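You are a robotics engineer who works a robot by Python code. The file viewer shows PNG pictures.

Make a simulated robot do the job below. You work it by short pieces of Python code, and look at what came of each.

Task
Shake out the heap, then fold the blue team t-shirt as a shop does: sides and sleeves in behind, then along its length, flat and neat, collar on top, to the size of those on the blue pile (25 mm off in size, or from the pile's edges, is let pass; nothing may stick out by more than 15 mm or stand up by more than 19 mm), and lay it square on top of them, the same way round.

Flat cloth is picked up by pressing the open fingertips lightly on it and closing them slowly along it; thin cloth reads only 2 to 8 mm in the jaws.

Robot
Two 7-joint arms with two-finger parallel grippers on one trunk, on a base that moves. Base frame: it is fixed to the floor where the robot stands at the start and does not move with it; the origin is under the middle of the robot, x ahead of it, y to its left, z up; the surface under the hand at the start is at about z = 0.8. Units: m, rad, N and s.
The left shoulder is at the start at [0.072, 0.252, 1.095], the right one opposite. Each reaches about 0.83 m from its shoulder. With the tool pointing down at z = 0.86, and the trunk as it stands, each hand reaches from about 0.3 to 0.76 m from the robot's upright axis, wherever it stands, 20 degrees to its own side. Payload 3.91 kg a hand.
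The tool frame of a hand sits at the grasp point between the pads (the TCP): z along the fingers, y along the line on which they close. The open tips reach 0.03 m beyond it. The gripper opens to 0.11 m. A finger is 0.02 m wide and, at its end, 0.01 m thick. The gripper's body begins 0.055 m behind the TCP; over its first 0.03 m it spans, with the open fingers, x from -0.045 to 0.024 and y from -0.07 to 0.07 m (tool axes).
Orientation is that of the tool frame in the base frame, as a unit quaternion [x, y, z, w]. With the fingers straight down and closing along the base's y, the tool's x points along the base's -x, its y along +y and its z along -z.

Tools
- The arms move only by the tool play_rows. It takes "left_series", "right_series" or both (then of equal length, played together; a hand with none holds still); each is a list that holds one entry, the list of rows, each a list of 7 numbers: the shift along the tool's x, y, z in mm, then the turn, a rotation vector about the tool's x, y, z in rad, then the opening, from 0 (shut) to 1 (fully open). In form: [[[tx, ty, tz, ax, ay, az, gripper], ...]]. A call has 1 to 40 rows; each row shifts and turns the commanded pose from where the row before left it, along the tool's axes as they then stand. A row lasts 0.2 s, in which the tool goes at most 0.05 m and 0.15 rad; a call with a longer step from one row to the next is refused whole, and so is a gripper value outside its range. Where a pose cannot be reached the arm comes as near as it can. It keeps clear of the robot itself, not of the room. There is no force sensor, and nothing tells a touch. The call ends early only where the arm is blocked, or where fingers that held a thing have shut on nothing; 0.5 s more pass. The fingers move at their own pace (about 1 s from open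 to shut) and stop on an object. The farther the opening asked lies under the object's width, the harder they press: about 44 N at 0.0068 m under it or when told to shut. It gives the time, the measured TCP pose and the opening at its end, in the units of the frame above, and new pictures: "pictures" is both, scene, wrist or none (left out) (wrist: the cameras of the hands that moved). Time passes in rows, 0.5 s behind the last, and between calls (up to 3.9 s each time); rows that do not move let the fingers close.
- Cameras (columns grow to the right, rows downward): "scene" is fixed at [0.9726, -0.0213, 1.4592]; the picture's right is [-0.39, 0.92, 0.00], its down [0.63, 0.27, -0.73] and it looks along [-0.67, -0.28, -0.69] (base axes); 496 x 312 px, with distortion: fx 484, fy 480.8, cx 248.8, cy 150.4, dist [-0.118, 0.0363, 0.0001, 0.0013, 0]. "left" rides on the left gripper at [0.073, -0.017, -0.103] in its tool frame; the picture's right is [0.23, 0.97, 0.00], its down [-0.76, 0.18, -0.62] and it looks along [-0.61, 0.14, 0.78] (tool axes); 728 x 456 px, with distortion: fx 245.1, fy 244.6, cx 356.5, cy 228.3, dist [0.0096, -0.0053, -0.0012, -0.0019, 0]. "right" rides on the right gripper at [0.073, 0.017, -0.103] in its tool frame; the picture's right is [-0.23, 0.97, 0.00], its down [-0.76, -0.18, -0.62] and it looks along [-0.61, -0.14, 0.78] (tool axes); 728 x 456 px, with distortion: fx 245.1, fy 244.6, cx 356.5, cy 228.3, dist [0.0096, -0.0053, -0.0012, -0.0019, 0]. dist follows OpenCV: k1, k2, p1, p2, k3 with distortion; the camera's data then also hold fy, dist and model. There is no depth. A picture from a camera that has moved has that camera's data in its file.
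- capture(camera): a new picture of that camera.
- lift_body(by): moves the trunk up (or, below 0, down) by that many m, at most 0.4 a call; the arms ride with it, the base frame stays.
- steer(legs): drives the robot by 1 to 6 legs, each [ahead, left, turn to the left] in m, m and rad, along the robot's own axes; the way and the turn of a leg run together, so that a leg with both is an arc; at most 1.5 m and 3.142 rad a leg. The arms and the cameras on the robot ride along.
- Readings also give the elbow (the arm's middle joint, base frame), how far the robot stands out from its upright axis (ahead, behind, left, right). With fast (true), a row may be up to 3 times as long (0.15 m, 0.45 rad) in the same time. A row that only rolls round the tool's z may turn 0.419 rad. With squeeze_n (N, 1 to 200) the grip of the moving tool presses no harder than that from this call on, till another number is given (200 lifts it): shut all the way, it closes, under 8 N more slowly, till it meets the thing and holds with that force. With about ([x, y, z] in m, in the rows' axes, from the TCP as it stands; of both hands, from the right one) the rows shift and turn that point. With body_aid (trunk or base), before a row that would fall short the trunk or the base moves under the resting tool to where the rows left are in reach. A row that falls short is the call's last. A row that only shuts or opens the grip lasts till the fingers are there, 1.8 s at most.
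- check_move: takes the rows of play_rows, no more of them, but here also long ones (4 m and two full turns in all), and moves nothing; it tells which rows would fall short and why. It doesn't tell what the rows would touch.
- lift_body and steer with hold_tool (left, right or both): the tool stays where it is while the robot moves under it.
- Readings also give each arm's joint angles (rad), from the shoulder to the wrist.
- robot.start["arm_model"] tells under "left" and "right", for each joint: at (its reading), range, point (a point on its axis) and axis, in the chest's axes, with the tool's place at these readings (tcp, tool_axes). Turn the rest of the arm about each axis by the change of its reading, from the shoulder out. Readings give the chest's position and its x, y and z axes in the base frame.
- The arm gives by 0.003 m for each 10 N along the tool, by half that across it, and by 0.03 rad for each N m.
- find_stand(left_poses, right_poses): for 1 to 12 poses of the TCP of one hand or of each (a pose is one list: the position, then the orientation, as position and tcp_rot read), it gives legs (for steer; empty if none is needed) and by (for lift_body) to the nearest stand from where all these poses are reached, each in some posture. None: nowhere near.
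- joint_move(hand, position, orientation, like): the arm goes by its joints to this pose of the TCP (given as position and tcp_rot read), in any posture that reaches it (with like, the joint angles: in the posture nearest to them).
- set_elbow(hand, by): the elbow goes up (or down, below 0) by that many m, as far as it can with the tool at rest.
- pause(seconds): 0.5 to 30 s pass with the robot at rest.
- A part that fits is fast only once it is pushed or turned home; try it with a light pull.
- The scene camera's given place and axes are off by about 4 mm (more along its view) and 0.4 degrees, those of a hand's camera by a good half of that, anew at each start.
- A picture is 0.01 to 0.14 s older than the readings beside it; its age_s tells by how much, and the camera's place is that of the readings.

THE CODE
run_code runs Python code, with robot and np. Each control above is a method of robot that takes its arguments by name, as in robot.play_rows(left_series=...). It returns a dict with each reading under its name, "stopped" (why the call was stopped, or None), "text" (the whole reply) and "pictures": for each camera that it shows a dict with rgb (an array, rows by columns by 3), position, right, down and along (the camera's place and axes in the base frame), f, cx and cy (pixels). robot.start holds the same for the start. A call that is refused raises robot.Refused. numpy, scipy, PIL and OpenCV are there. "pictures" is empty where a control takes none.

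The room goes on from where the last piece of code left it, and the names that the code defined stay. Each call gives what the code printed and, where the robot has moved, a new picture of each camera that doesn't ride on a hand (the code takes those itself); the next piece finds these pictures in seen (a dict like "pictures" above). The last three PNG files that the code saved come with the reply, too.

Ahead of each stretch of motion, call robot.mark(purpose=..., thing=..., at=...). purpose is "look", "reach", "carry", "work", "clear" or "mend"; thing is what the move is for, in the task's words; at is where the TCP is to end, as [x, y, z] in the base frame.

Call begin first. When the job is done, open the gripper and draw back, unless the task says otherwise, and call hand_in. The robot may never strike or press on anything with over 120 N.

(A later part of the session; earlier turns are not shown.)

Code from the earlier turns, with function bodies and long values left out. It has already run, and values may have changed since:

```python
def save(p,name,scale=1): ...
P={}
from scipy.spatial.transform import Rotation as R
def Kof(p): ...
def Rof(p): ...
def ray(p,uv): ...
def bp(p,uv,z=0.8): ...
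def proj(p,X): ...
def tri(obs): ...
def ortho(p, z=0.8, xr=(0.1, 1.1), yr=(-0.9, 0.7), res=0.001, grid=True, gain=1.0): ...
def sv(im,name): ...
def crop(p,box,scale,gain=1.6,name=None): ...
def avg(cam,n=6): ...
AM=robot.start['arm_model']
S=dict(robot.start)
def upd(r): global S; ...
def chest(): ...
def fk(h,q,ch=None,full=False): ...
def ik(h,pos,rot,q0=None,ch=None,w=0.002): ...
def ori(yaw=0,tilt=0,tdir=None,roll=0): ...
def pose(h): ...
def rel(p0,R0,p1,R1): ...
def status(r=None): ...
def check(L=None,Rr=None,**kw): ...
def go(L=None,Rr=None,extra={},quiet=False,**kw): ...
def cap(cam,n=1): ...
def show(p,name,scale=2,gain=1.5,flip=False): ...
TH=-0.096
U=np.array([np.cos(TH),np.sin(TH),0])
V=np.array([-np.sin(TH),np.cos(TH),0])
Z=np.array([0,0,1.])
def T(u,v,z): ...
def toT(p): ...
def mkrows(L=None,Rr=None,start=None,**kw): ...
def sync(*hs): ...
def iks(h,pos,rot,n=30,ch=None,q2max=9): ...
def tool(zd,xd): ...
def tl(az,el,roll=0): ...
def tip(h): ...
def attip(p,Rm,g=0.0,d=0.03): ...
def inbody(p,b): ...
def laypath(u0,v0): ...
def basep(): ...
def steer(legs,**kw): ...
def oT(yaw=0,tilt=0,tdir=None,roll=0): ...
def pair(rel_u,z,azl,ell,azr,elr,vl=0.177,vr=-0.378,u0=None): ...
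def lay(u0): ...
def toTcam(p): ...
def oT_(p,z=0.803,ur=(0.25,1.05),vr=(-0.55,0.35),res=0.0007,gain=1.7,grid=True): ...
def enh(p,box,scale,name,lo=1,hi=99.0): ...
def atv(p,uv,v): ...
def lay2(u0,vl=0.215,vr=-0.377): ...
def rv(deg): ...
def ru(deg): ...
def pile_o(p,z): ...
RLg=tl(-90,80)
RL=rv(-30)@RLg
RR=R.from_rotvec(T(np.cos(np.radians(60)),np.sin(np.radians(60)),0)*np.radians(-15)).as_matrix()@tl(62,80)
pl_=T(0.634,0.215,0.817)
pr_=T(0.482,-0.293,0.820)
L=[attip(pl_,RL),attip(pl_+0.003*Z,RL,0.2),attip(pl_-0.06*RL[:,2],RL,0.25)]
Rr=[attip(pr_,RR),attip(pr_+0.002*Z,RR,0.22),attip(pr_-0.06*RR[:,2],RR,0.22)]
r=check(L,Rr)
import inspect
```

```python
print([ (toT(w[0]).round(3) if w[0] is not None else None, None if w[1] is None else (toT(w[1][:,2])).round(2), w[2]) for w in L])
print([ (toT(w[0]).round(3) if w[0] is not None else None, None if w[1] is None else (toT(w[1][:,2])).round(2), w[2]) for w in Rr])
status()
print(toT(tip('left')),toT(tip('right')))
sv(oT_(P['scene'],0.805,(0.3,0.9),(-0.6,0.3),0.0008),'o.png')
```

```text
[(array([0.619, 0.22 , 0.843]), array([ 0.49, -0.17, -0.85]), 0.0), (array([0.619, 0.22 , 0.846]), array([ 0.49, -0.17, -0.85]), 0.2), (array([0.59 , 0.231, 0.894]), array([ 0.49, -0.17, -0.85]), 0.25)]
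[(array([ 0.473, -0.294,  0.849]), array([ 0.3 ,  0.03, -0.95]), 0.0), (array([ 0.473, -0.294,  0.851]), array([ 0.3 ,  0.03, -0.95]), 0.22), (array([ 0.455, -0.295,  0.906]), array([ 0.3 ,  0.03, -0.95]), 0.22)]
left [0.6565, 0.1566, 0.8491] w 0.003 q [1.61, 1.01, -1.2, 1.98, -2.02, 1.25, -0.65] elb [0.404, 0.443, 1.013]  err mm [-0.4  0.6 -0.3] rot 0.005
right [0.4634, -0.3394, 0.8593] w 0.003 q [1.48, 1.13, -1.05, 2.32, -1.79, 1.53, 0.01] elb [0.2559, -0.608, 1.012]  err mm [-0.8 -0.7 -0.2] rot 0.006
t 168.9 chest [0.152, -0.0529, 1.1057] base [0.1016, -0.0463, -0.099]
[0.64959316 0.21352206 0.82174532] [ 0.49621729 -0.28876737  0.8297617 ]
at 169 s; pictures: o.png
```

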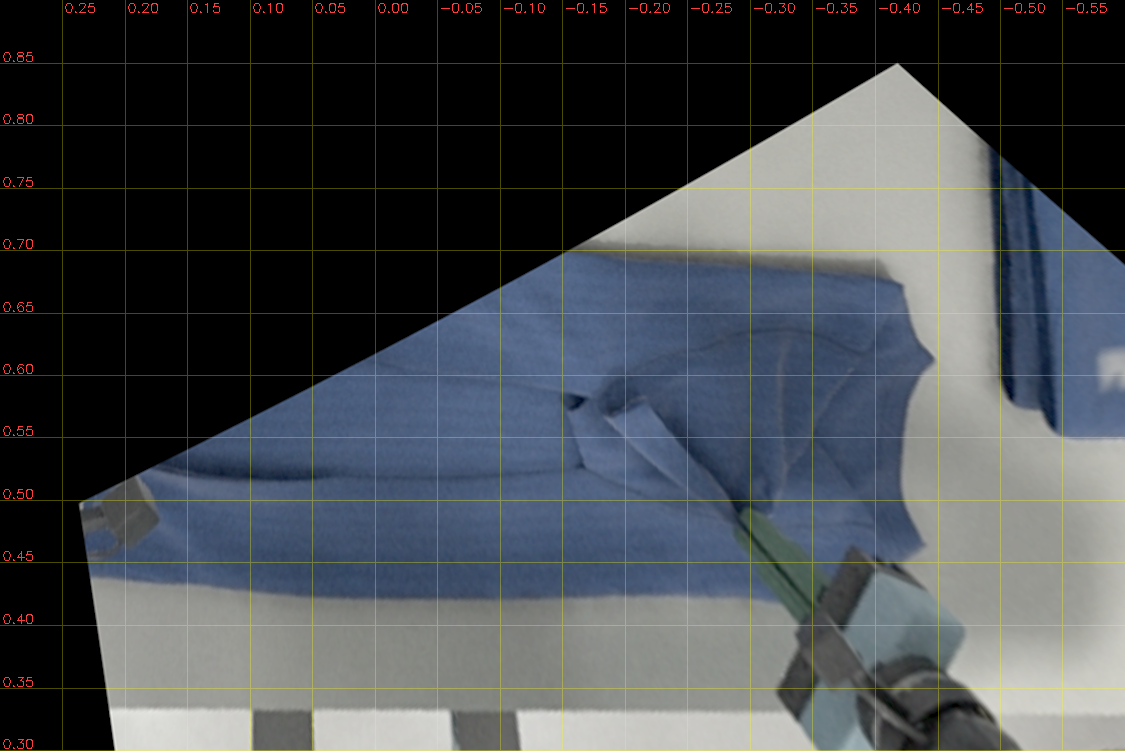

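```python
L=[L[0],L[1],(T(0.592,0.231,0.905),L[1][1],0.25)]
Rr=[Rr[0],Rr[1],(T(0.485,-0.315,0.915),tl(20,72),0.22)]
r=check(L,Rr,step=0.012,ns=[3,2,4])
if 'short' not in r['text']:
    robot.mark(purpose='work',thing='blue t-shirt: finish the far side fold',at=L[0][0].tolist())
    go(L[:1],Rr[:1],ns=[3])
    robot.mark(purpose='clear',thing='blue t-shirt',at=L[2][0].tolist())
    go(L[1:],Rr[1:],ns=[2,4])
    for c in ['scene','left','right']: cap(c,4)
    show(P['scene'],'s.png',2,1.5)
    show(P['left'],'l.png',1.5,1.5)
    show(P['right'],'r.png',1.5,1.5)
```

```text
11 rows: every row is in reach
3 rows
left [0.6376, 0.1598, 0.8423] w 0.003 q [1.54, 1.09, -1.21, 2.13, -2.21, 1.15, -0.55] elb [0.38, 0.461, 1.01]  err mm [ 0.1 -0.  -0.3] rot 0.003
right [0.4445, -0.3383, 0.8494] w 0.003 q [1.42, 1.15, -1.11, 2.51, -2.13, 1.56, 0.15] elb [0.2441, -0.611, 1.006]  err mm [ 1.9 -0.5  0.8] rot 0.014
t 170.4 chest [0.152, -0.0528, 1.1057] base [0.1016, -0.0463, -0.101]
8 rows
left [0.6115, 0.1733, 0.9052] w 0.0281 q [1.62, 1.19, -1.13, 2.26, -2.06, 1.25, -0.55] elb [0.3643, 0.4789, 1.039]  err mm [0.1 0.1 0.2] rot 0.001
right [0.4553, -0.361, 0.9149] w 0.024 q [1.49, 1.25, -0.91, 2.47, -1.82, 1.54, 0.78] elb [0.224, -0.6241, 1.0401]  err mm [ 2.7 -1.  -0.1] rot 0.016
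t 172.5 chest [0.152, -0.0528, 1.1061] base [0.1016, -0.0463, -0.101]
at 173 s; pictures: scene, s.png, l.png, r.png
```

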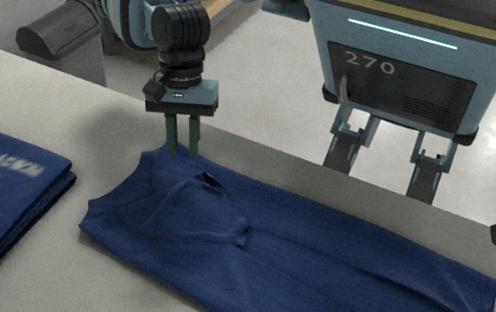

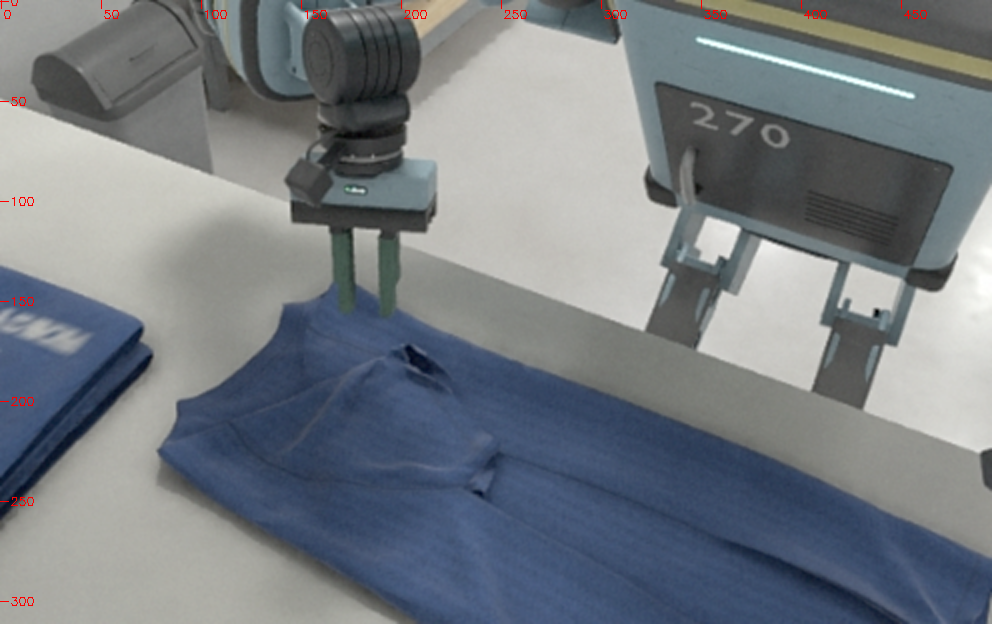

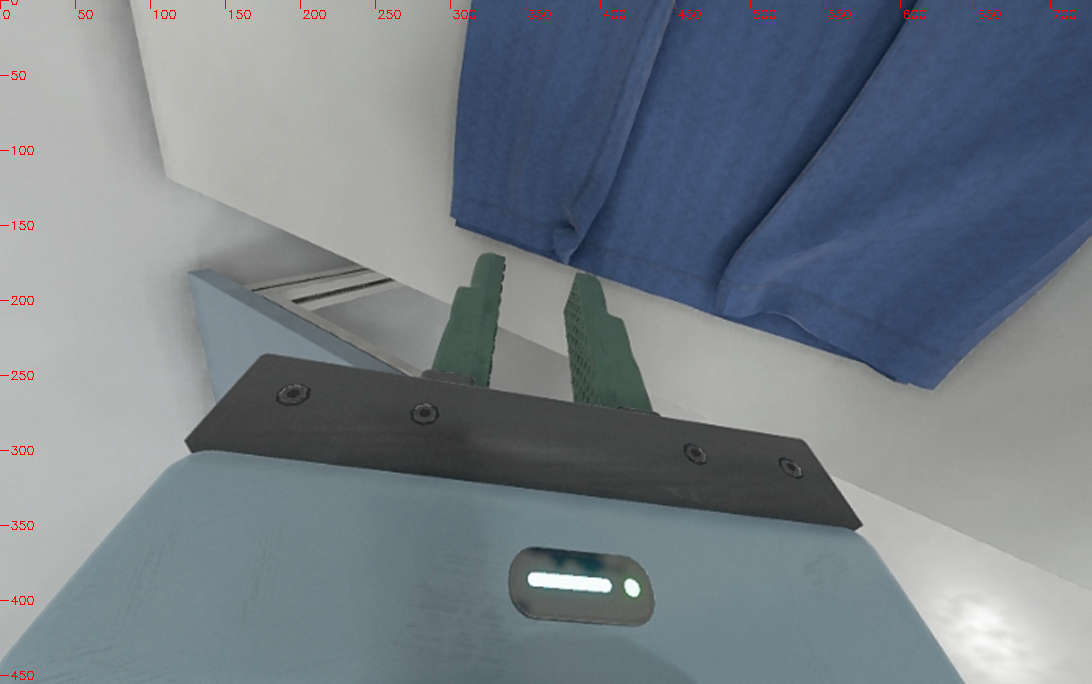

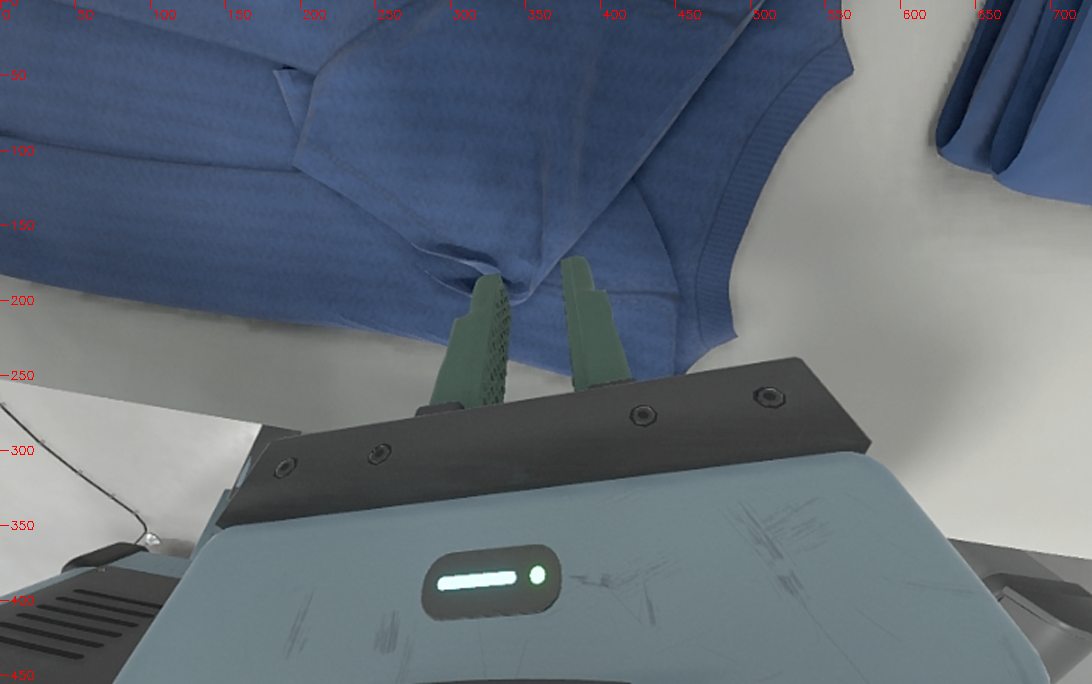

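```python
sv(oT_(P['scene'],0.805,(0.3,0.9),(-0.6,0.3),0.0008),'o.png')
sv(oT_(P['left'],0.805,(0.35,0.8),(-0.3,0.3),0.0006),'ol.png')
sv(oT_(P['right'],0.808,(0.35,0.8),(-0.55,0.05),0.0006),'or.png')
```

```text
at 173 s; pictures: o.png, ol.png, or.png
```

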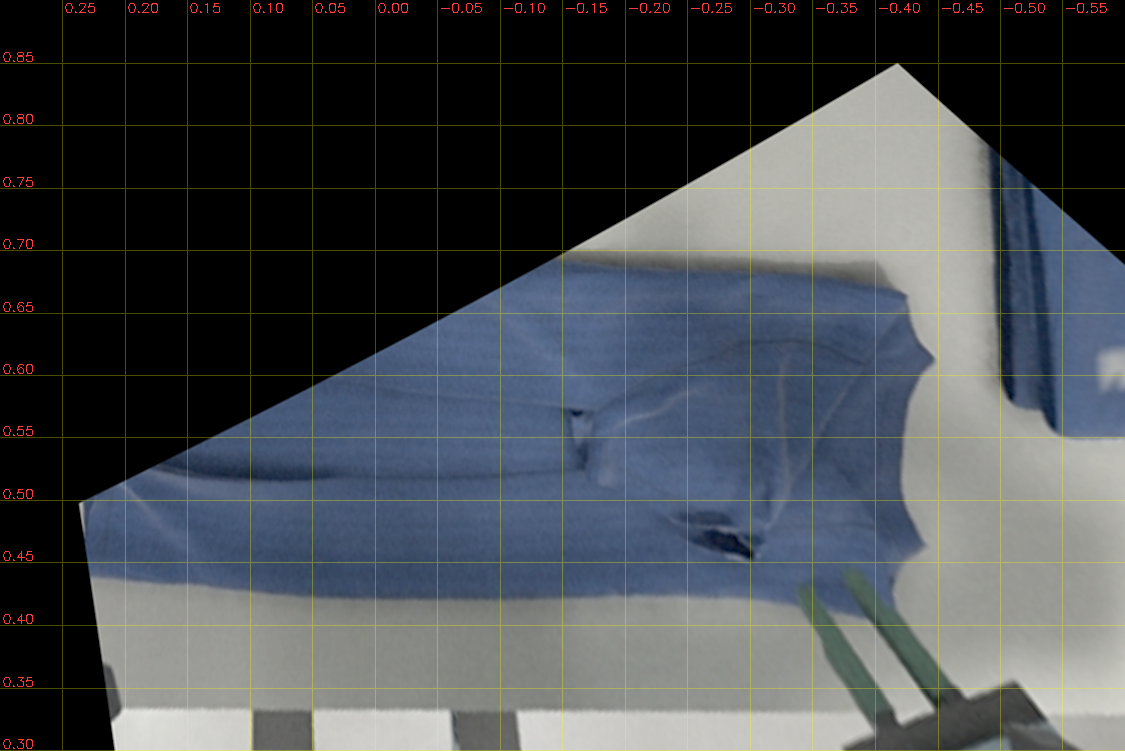

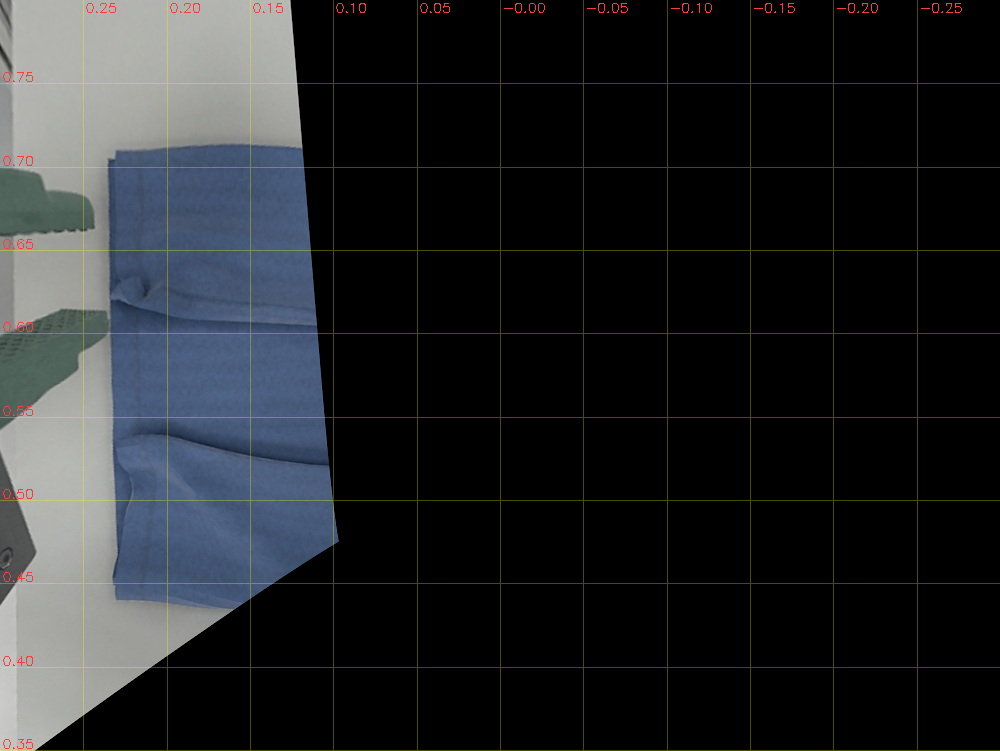

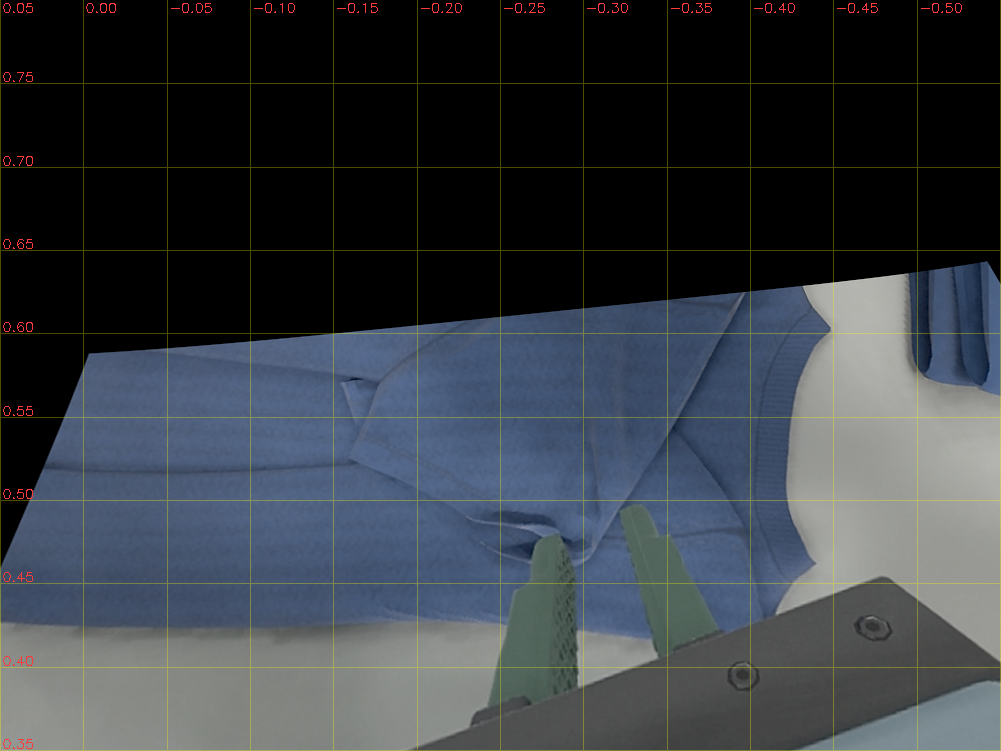

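```python
crop(P['scene'],(170,155,260,215),11,1.9,'a.png')
crop(P['right'],(250,130,390,220),7,1.9,'b.png')
crop(P['left'],(330,90,640,270),3.6,1.9,'c.png')
```

```text
at 173 s; pictures: a.png, b.png, c.png
```

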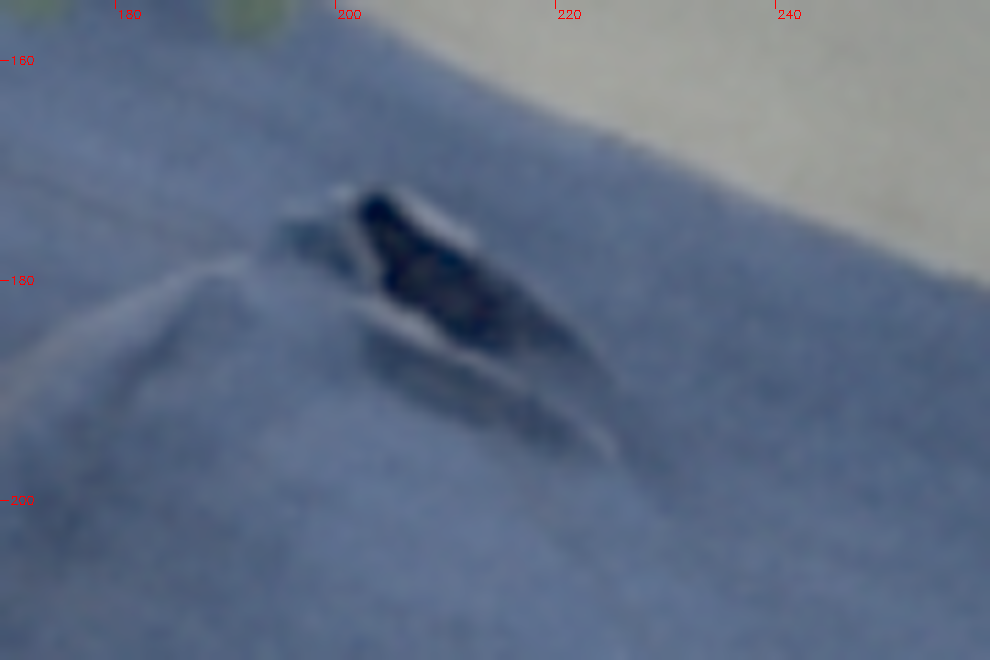

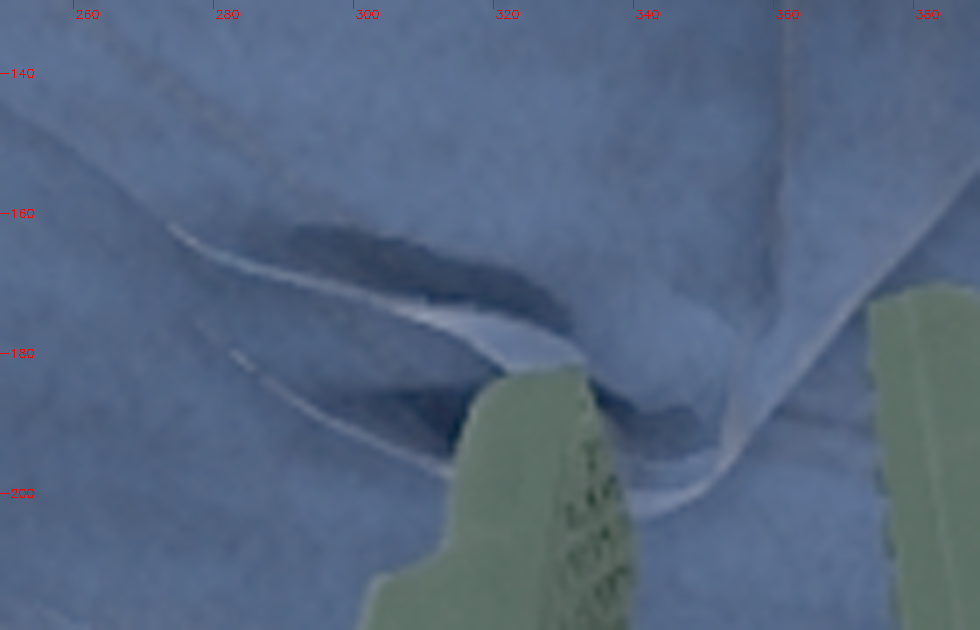

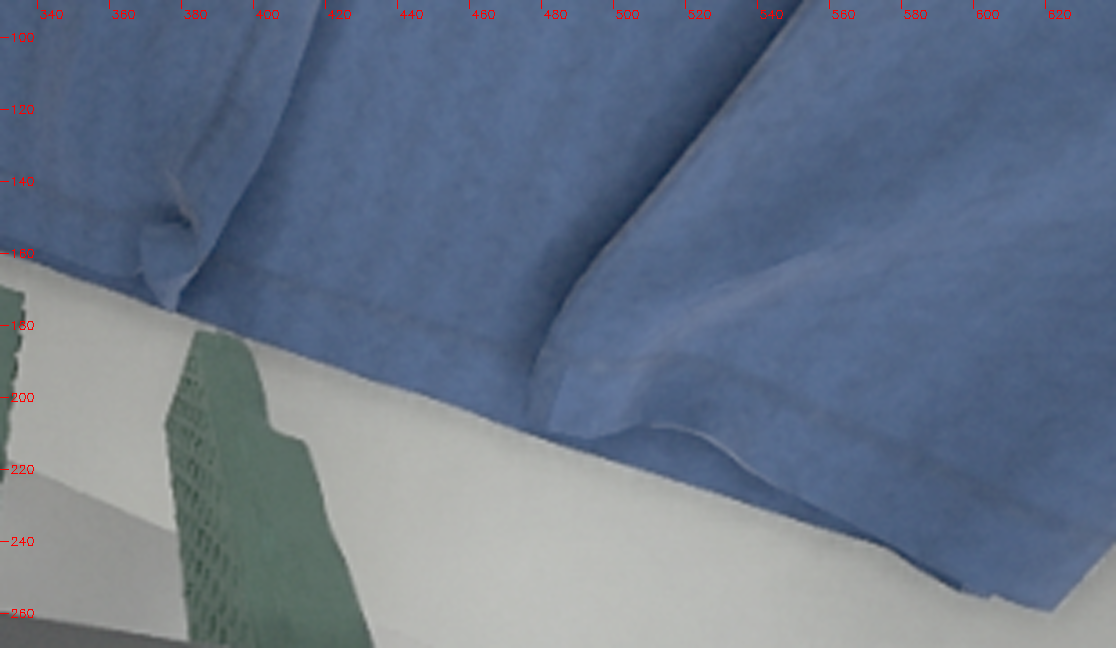

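```python
for el,az in [(88,0),(92,-10),(85,-10),(90,-20)]:
    Rs=tl(az,el)
    Rr=[attip(T(0.525,-0.285,0.835),Rs,0.16),attip(T(0.512,-0.281,0.8105),Rs,0.16),attip(T(0.452,-0.266,0.8095),Rs,0.16),attip(T(0.45,-0.255,0.87),Rs,0.2)]
    print(el,az); check(None,Rr,ns=[4,2,6,3])
```

```text
88 0
15 rows: every row is in reach
92 -10
16 rows: every row is in reach
85 -10
16 rows: every row is in reach
90 -20
17 rows: every row is in reach
at 173 s; pictures: scene
```

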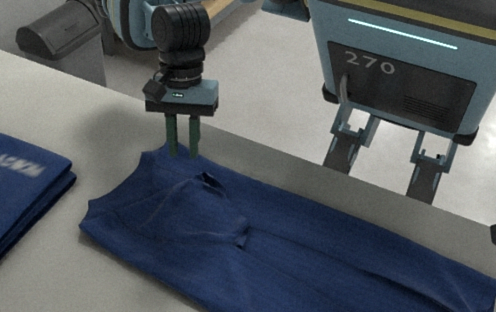

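```python
Rs=tl(-10,88)
Rr=[attip(T(0.525,-0.285,0.835),Rs,0.16),attip(T(0.512,-0.281,0.8105),Rs,0.16),attip(T(0.452,-0.266,0.8095),Rs,0.16),attip(T(0.47,-0.22,0.90),tl(0,85),0.3)]
r=check(None,Rr,ns=[4,2,6,3])
if 'short' not in r['text']:
    robot.mark(purpose='work',thing='blue t-shirt: smooth the curled cuff',at=Rr[2][0].tolist())
    go(None,Rr,ns=[4,2,6,3])
    for c in ['scene','right']: cap(c,4)
    show(P['scene'],'s.png',2,1.5)
    show(P['right'],'r.png',1.5,1.5)
    sv(oT_(P['right'],0.808,(0.35,0.8),(-0.55,0.05),0.0006),'or.png')
```

```text
16 rows: every row is in reach
16 rows
left [0.6114, 0.173, 0.9049] w 0.0281 q [1.61, 1.19, -1.13, 2.26, -2.07, 1.25, -0.55] elb [0.3643, 0.4789, 1.039]  err mm [-0.  -0.2 -0.1] rot 0.001
right [0.4468, -0.2654, 0.9308] w 0.0326 q [1.86, 0.83, -1.22, 2.38, -1.63, 1.79, 1.5] elb [0.358, -0.5559, 1.0488]  err mm [ 2.7 -1.6  0.9] rot 0.016
t 176.3 chest [0.1516, -0.053, 1.1063] base [0.1016, -0.0464, -0.101]
at 176 s; pictures: scene, s.png, r.png, or.png
```

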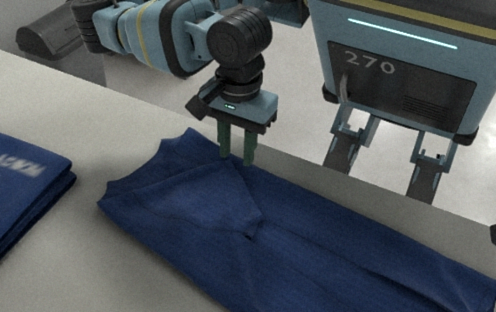

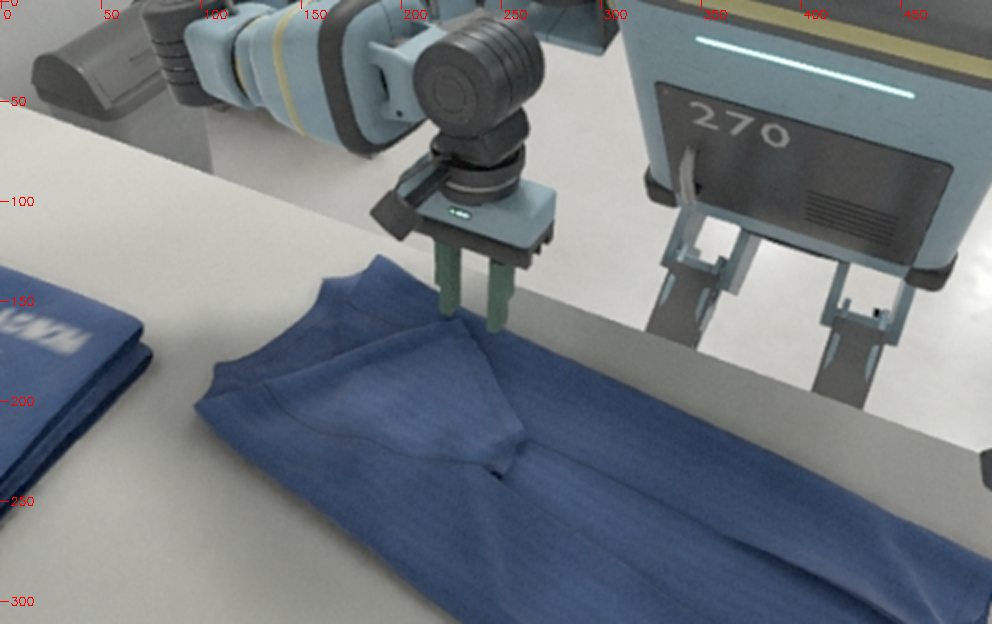

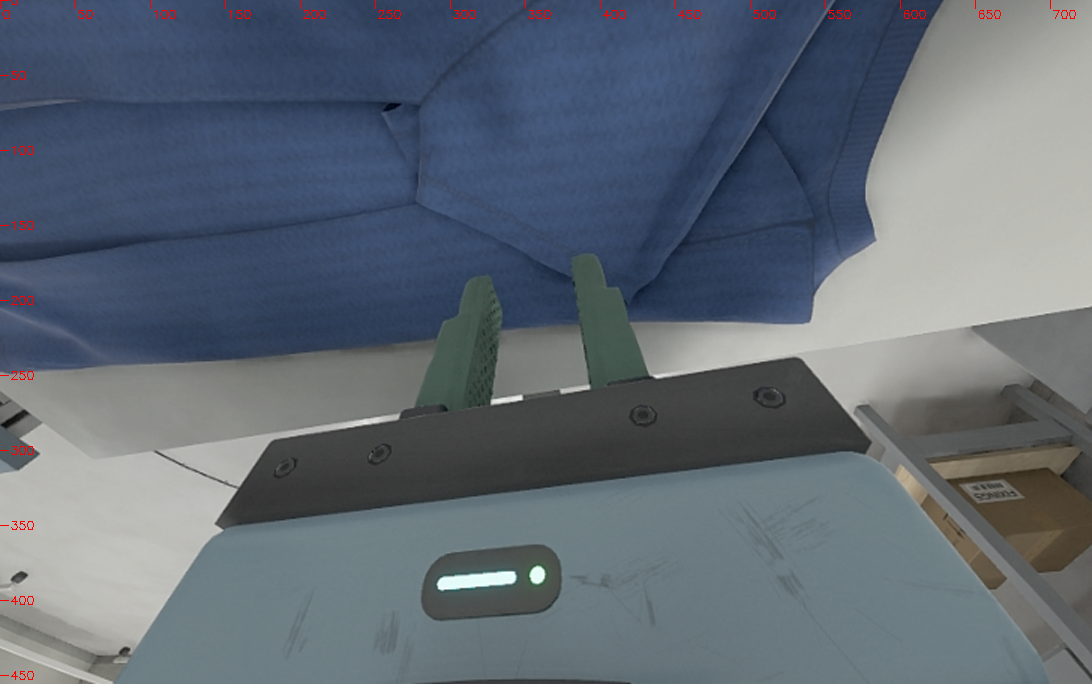

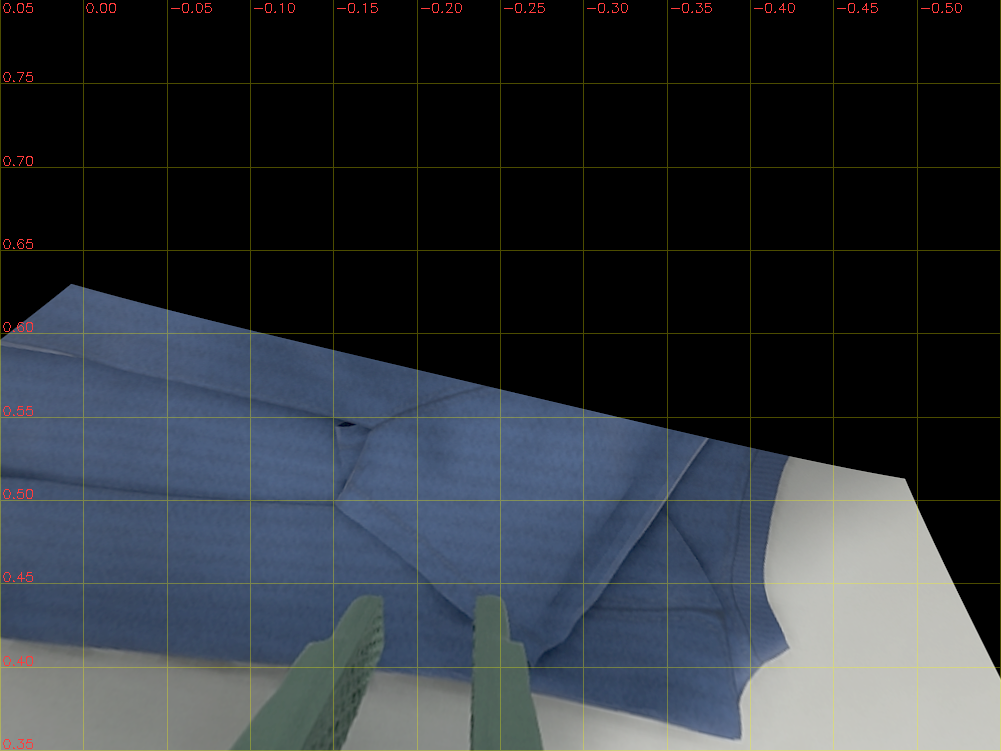

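```python
cap('left',4)
sv(oT_(P['scene'],0.805,(0.3,0.9),(-0.6,0.3),0.0008),'o.png')
sv(oT_(P['left'],0.805,(0.35,0.8),(-0.3,0.3),0.0006),'ol.png')
crop(P['scene'],(80,110,330,270),4.4,1.9,'a.png')
```

```text
at 176 s; pictures: o.png, ol.png, a.png
```

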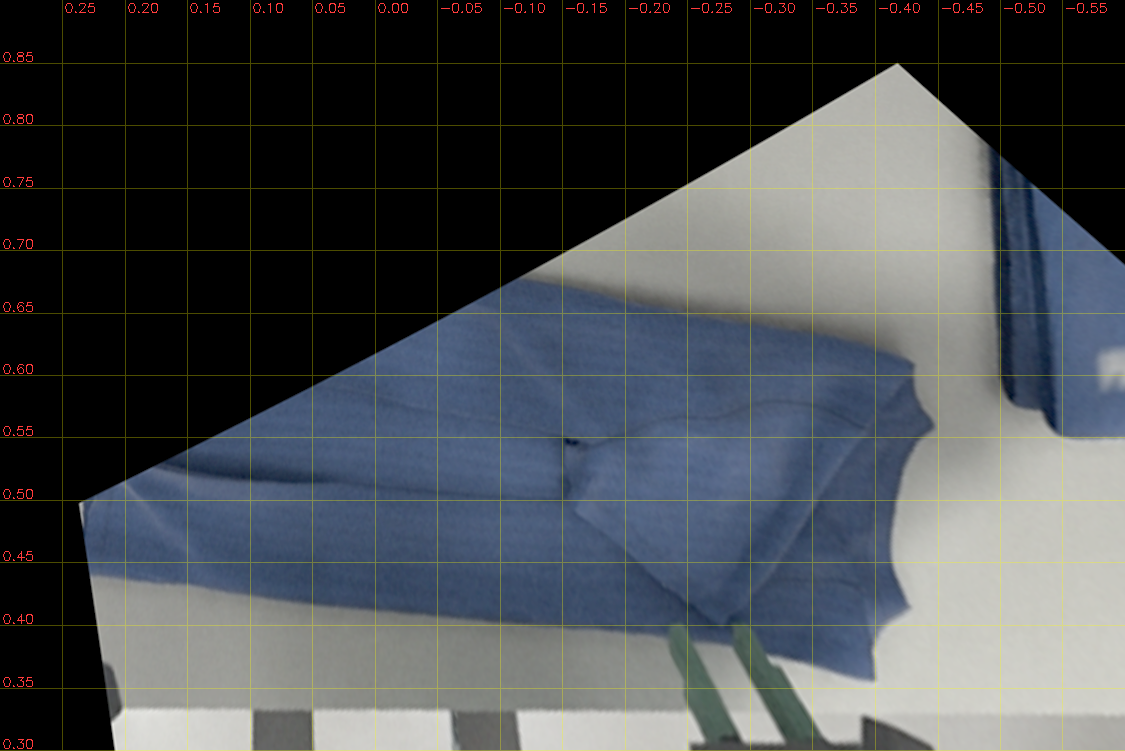

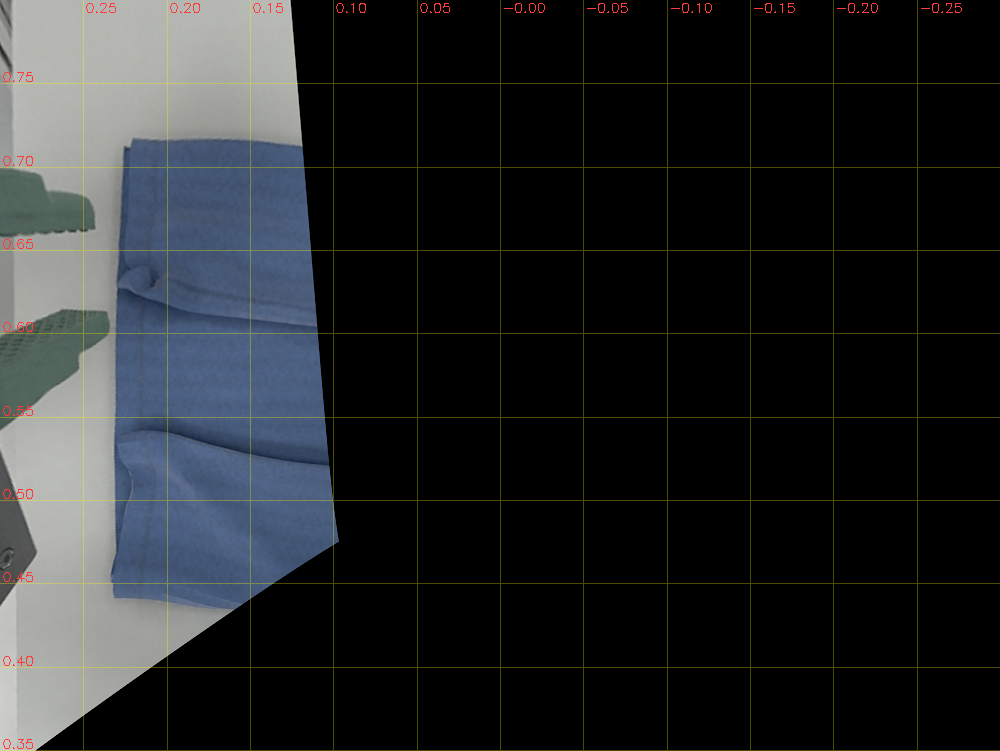

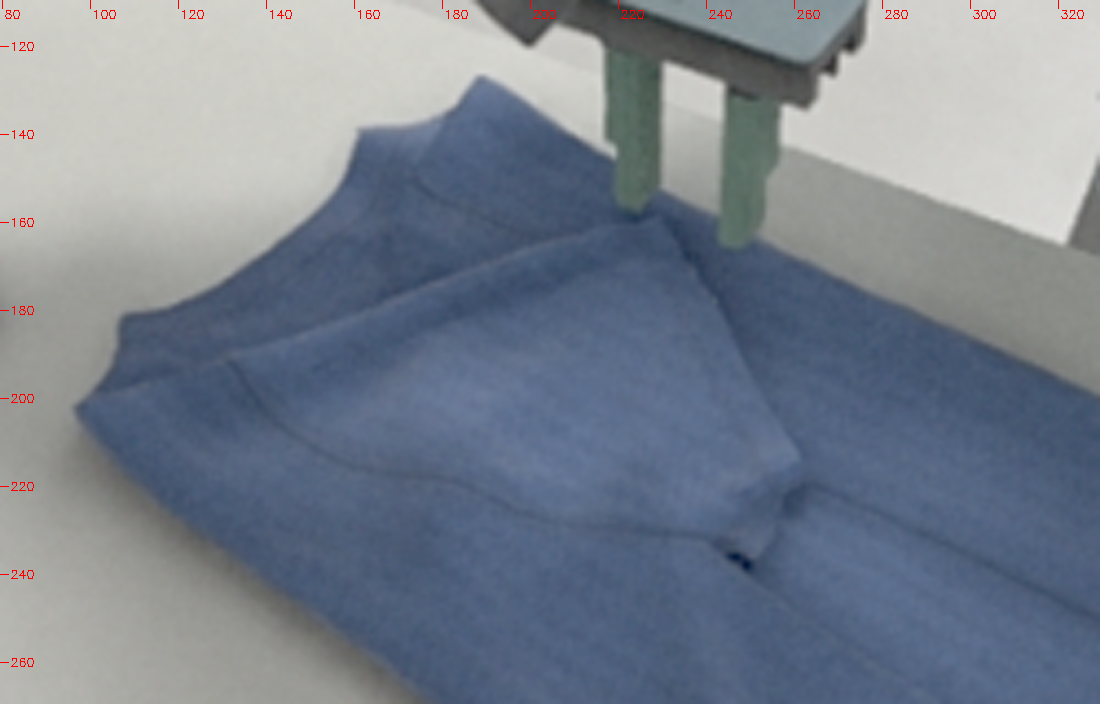

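```python
def Rz(a): return R.from_euler('z',a).as_matrix()
def asif(wps,B):
    """waypoints meant for a base at B=(u,v,heading deg; table frame) -> the same arm poses for the base as it stands"""
    p0,h0=basep(); pb=T(B[0],B[1],0); hb=np.radians(B[2])+TH; M=Rz(h0-hb)
    return [(None if w[0] is None else p0+M@(w[0]-pb), None if w[1] is None else M@w[1], w[2]) for w in wps]
def legto(B):
    p0,h0=basep(); d=Rz(-h0)@(T(B[0],B[1],0)-p0); return [float(d[0]),float(d[1]),float(np.radians(B[2])+TH-h0)]
print(np.array(AM['left']['range']).round(2).tolist(), np.array(AM['right']['range']).round(2).tolist())
print(rv(10)@(-Z)@U, ru(10)@(-Z)@V)
def seqs(B1,ride):
    B2=(B1[0]-0.139*ride,B1[1]-0.99*ride,B1[2])
    out={}
    for h,g,e in [('left',(0.467,0.218),(0.385,-0.385)),('right',(0.691,0.211),(0.607,-0.412))]:
        Rg=ru(-7)@tl(-3,90); Rm=tl(-7,90); Re=ru(20)@tl(-7,90)
        w=asif([attip(T(*g,0.92),Rg,0.33),attip(T(*g,0.805),Rg,0.33),attip(T(g[0]-0.017,g[1]-0.12,1.0),Rm,0)],B1)
        w+=asif([attip(T(e[0]+0.005,e[1]+0.04,0.9),Re,0),attip(T(*e,0.82),Re,0)],B2)
        out[h]=w
    return out
for B1,ride in [((0.13,-0.13,30),0.39),((0.12,-0.11,30),0.42),((0.12,-0.08,25),0.42)]:
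    o=seqs(B1,ride); print(B1,ride); check(o['left'],o['right'],step=0.04)
print(S['stands out'])
```

```text
[[-1.15, 2.97], [-0.4, 2.57], [-2.57, 2.57], [0.03, 2.51], [-2.86, 2.86], [-2.01, 2.01], [-3.0, 3.0]] [[-1.15, 2.97], [-0.4, 2.57], [-2.57, 2.57], [0.03, 2.51], [-2.86, 2.86], [-2.01, 2.01], [-3.0, 3.0]]
-0.17364817766693033 0.17364817766693033
(0.13, -0.13, 30) 0.39
26 rows: right hand would fall short: row 10, 13 (row 10: the arm is stretched; short by 0.033 m and 0.052 rad; another posture of the arm reaches the last pose; with body_aid the robot looks for a place from which the rows are in reach)
(0.12, -0.11, 30) 0.42
25 rows: right hand would fall short: row 10, 13 (row 10: the arm is stretched; short by 0.022 m and 0.035 rad; another posture of the arm reaches the last pose; with body_aid the robot looks for a place from which the rows are in reach)
(0.12, -0.08, 25) 0.42
25 rows: right hand would fall short: row 10 (row 10: the arm is stretched; short by 0.023 m and 0.035 rad; another posture of the arm reaches the last pose; with body_aid the robot looks for a place from which the rows are in reach)
[0.52, 0.3, 0.62, 0.55]
at 176 s; pictures: scene
```

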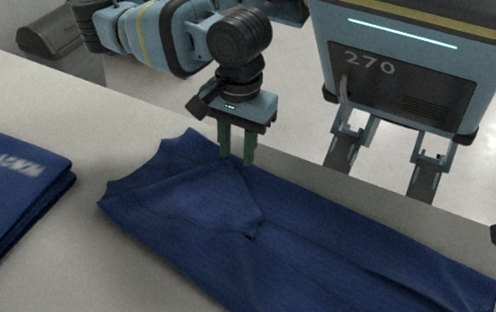

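```python
def seqs(B1,ride,elr=80):
    B2=(B1[0]-0.139*ride,B1[1]-0.99*ride,B1[2])
    out={}
    for h,g,e,el in [('left',(0.467,0.218),(0.385,-0.385),90),('right',(0.691,0.211),(0.607,-0.412),elr)]:
        Rg=ru(-7)@tl(-3,el); Rm=tl(-7,el); Re=ru(20)@tl(-7,90)
        w=asif([attip(T(*g,0.90),Rg,0.33),attip(T(*g,0.805),Rg,0.33),attip(T(g[0]-0.017,g[1]-0.12,1.0),Rm,0)],B1)
        w+=asif([attip(T(e[0]+0.005,e[1]+0.04,0.9),Re,0),attip(T(*e,0.82),Re,0)],B2)
        out[h]=w
    return out
for B1,ride,elr in [((0.13,-0.10,30),0.41,82),((0.13,-0.08,28),0.42,84),((0.12,-0.08,25),0.42,82),((0.13,-0.07,25),0.42,85)]:
    o=seqs(B1,ride,elr); print(B1,ride); check(o['left'],o['right'],step=0.04)
    for h in o:
        q=np.array(S[h+'_joint angles'])
        for w in o[h]:
            q,e=ik(h,w[0],w[1],q); print('  ',h,q.round(2),round(e,4))
```

```text
(0.13, -0.1, 30) 0.41
26 rows: every row is in reach
   left [ 1.86  0.58 -1.22  1.93 -1.59  1.76  0.75] 0.0
   left [ 1.71  0.6  -1.32  1.91 -1.77  1.61  0.69] 0.0
   left [ 2.12  0.24 -1.21  1.95 -1.4   1.9   1.1 ] 0.0
   left [ 2.09 -0.02 -1.54  1.92 -1.62  1.95  1.28] 0.0
   left [ 1.97 -0.13 -1.69  1.84 -1.76  1.85  1.34] 0.0
   right [ 2.09 -0.18 -1.43  0.61 -1.86  1.73  1.33] 0.0002
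   right [ 1.94 -0.21 -1.49  0.53 -1.91  1.58  1.31] 0.0
   right [ 2.15  0.34 -1.28  1.46 -1.7   1.91  1.72] 0.0
   right [ 1.81  0.75 -1.17  1.86 -1.71  1.47  1.69] 0.0
   right [ 1.65  0.88 -1.22  1.94 -1.81  1.32  1.64] 0.0
(0.13, -0.08, 28) 0.42
25 rows: every row is in reach
   left [ 1.86  0.59 -1.22  1.98 -1.59  1.75  0.83] 0.0
   left [ 1.71  0.61 -1.34  1.96 -1.78  1.61  0.77] 0.0
   left [ 2.13  0.23 -1.22  1.97 -1.39  1.89  1.17] 0.0
   left [ 2.1  -0.02 -1.54  1.93 -1.6   1.95  1.32] 0.0
   left [ 1.97 -0.13 -1.69  1.84 -1.74  1.85  1.38] 0.0
   right [ 2.08 -0.16 -1.42  0.66 -1.84  1.74  1.32] 0.0002
   right [ 1.93 -0.18 -1.48  0.59 -1.9   1.6   1.31] 0.0
   right [ 2.14  0.35 -1.26  1.46 -1.67  1.91  1.7 ] 0.0
   right [ 1.81  0.73 -1.16  1.84 -1.71  1.48  1.66] 0.0
   right [ 1.65  0.85 -1.22  1.92 -1.81  1.33  1.61] 0.0
(0.12, -0.08, 25) 0.42
26 rows: right hand would fall short: row 10 (row 10: the arm would meet the robot's body; short by 0.01 m and 0.017 rad; another posture of the arm reaches the last pose; with body_aid the robot looks for a place from which the rows are in reach)
   left [ 1.85  0.64 -1.21  2.   -1.58  1.75  0.84] 0.0
   left [ 1.7   0.66 -1.32  1.97 -1.77  1.6   0.78] 0.0
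   left [ 2.13  0.27 -1.21  1.98 -1.39  1.89  1.19] 0.0
   left [ 2.09  0.03 -1.53  1.93 -1.6   1.95  1.34] 0.0
   left [ 1.97 -0.09 -1.68  1.85 -1.74  1.86  1.39] 0.0
   right [ 2.1  -0.33 -1.45  0.38 -1.86  1.68  1.18] 0.0005
   right [ 1.95 -0.37 -1.53  0.29 -1.88  1.52  1.16] 0.0019
   right [ 2.18  0.27 -1.32  1.38 -1.68  1.86  1.64] 0.0
   right [ 1.86  0.65 -1.22  1.75 -1.69  1.46  1.61] 0.0
   right [ 1.71  0.77 -1.27  1.83 -1.79  1.31  1.56] 0.0
(0.13, -0.07, 25) 0.42
25 rows: every row is in reach
   left [ 1.86  0.64 -1.22  2.04 -1.58  1.74  0.89] 0.0
   left [ 1.7   0.66 -1.34  2.02 -1.78  1.6   0.82] 0.0
   left [ 2.14  0.26 -1.22  2.01 -1.37  1.88  1.24] 0.0
   left [ 2.1   0.01 -1.54  1.95 -1.58  1.94  1.39] 0.0
   left [ 1.98 -0.11 -1.7   1.86 -1.72  1.85  1.43] 0.0
   right [ 2.09 -0.25 -1.42  0.54 -1.83  1.73  1.25] 0.0002
   right [ 1.94 -0.28 -1.48  0.46 -1.89  1.58  1.23] 0.0
   right [ 2.14  0.29 -1.26  1.42 -1.67  1.91  1.66] 0.0
   right [ 1.81  0.67 -1.16  1.81 -1.72  1.49  1.63] 0.0
   right [ 1.65  0.8  -1.21  1.89 -1.81  1.35  1.57] 0.0
at 176 s; pictures: scene
```

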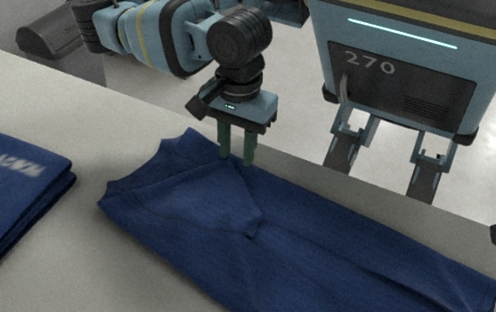

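```python
B1=(0.135,-0.07,30)
o=seqs(B1,0.43,83); r=check(o['left'],o['right'],step=0.04)
if 'short' not in r['text']:
    robot.mark(purpose='reach',thing='blue t-shirt: both hem corners',at=attip(T(0.691,0.211,0.90),ru(-7)@tl(-3,83))[0].tolist())
    go(o['left'][:1],o['right'][:1],step=0.04)
    print(legto(B1))
    steer([legto(B1)])
    for c in ['scene','left','right']: cap(c,4)
    print(toT(tip('left')),toT(tip('right')))
    sv(oT_(P['left'],0.805,(0.35,0.8),(-0.2,0.35),0.0006),'ol.png')
    sv(oT_(P['right'],0.805,(0.35,0.85),(-0.2,0.35),0.0006),'or.png')
    show(P['left'],'l.png',1.5,1.5)
```

```text
25 rows: every row is in reach
10 rows
left [0.5413, -0.0036, 0.9302] w 0.037 q [1.9, 0.54, -1.27, 1.97, -1.57, 1.72, 0.84] elb [0.5052, 0.31, 1.0459]  err mm [-0.2  0.4  0.4] rot 0.004
right [0.719, -0.1388, 0.9279] w 0.0356 q [2.09, -0.03, -1.49, 0.86, -1.76, 1.74, 1.43] elb [0.477, -0.3012, 1.098]  err mm [ 2.8 -0.4 -1.6] rot 0.013
t 179.2 chest [0.1522, -0.0527, 1.1056] base [0.1016, -0.0463, -0.099]
[0.02953066027154445, -0.03356337115672462, 0.5265987755982988]
left [0.4942, 0.1843, 0.93] w 0.037 q [1.9, 0.54, -1.27, 1.97, -1.57, 1.72, 0.84] elb [0.306, 0.4391, 1.0461]  err mm [0. 0. 0.] rot 0.000
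right [0.7157, 0.1557, 0.928] w 0.0356 q [2.09, -0.02, -1.49, 0.86, -1.76, 1.74, 1.43] elb [0.5869, -0.106, 1.098]  err mm [0. 0. 0.] rot 0.000
t 181.2 chest [0.1813, -0.0529, 1.1057] base [0.133, -0.0789, 0.42]
base in table frame [ 0.14  -0.066  0.   ] 0.516 stands out [0.7, 0.3, 0.47, 0.31]
[0.47419933 0.22722652 0.90021627] [0.70074088 0.21971592 0.89842973]
at 181 s; pictures: scene, ol.png, or.png, l.png
```

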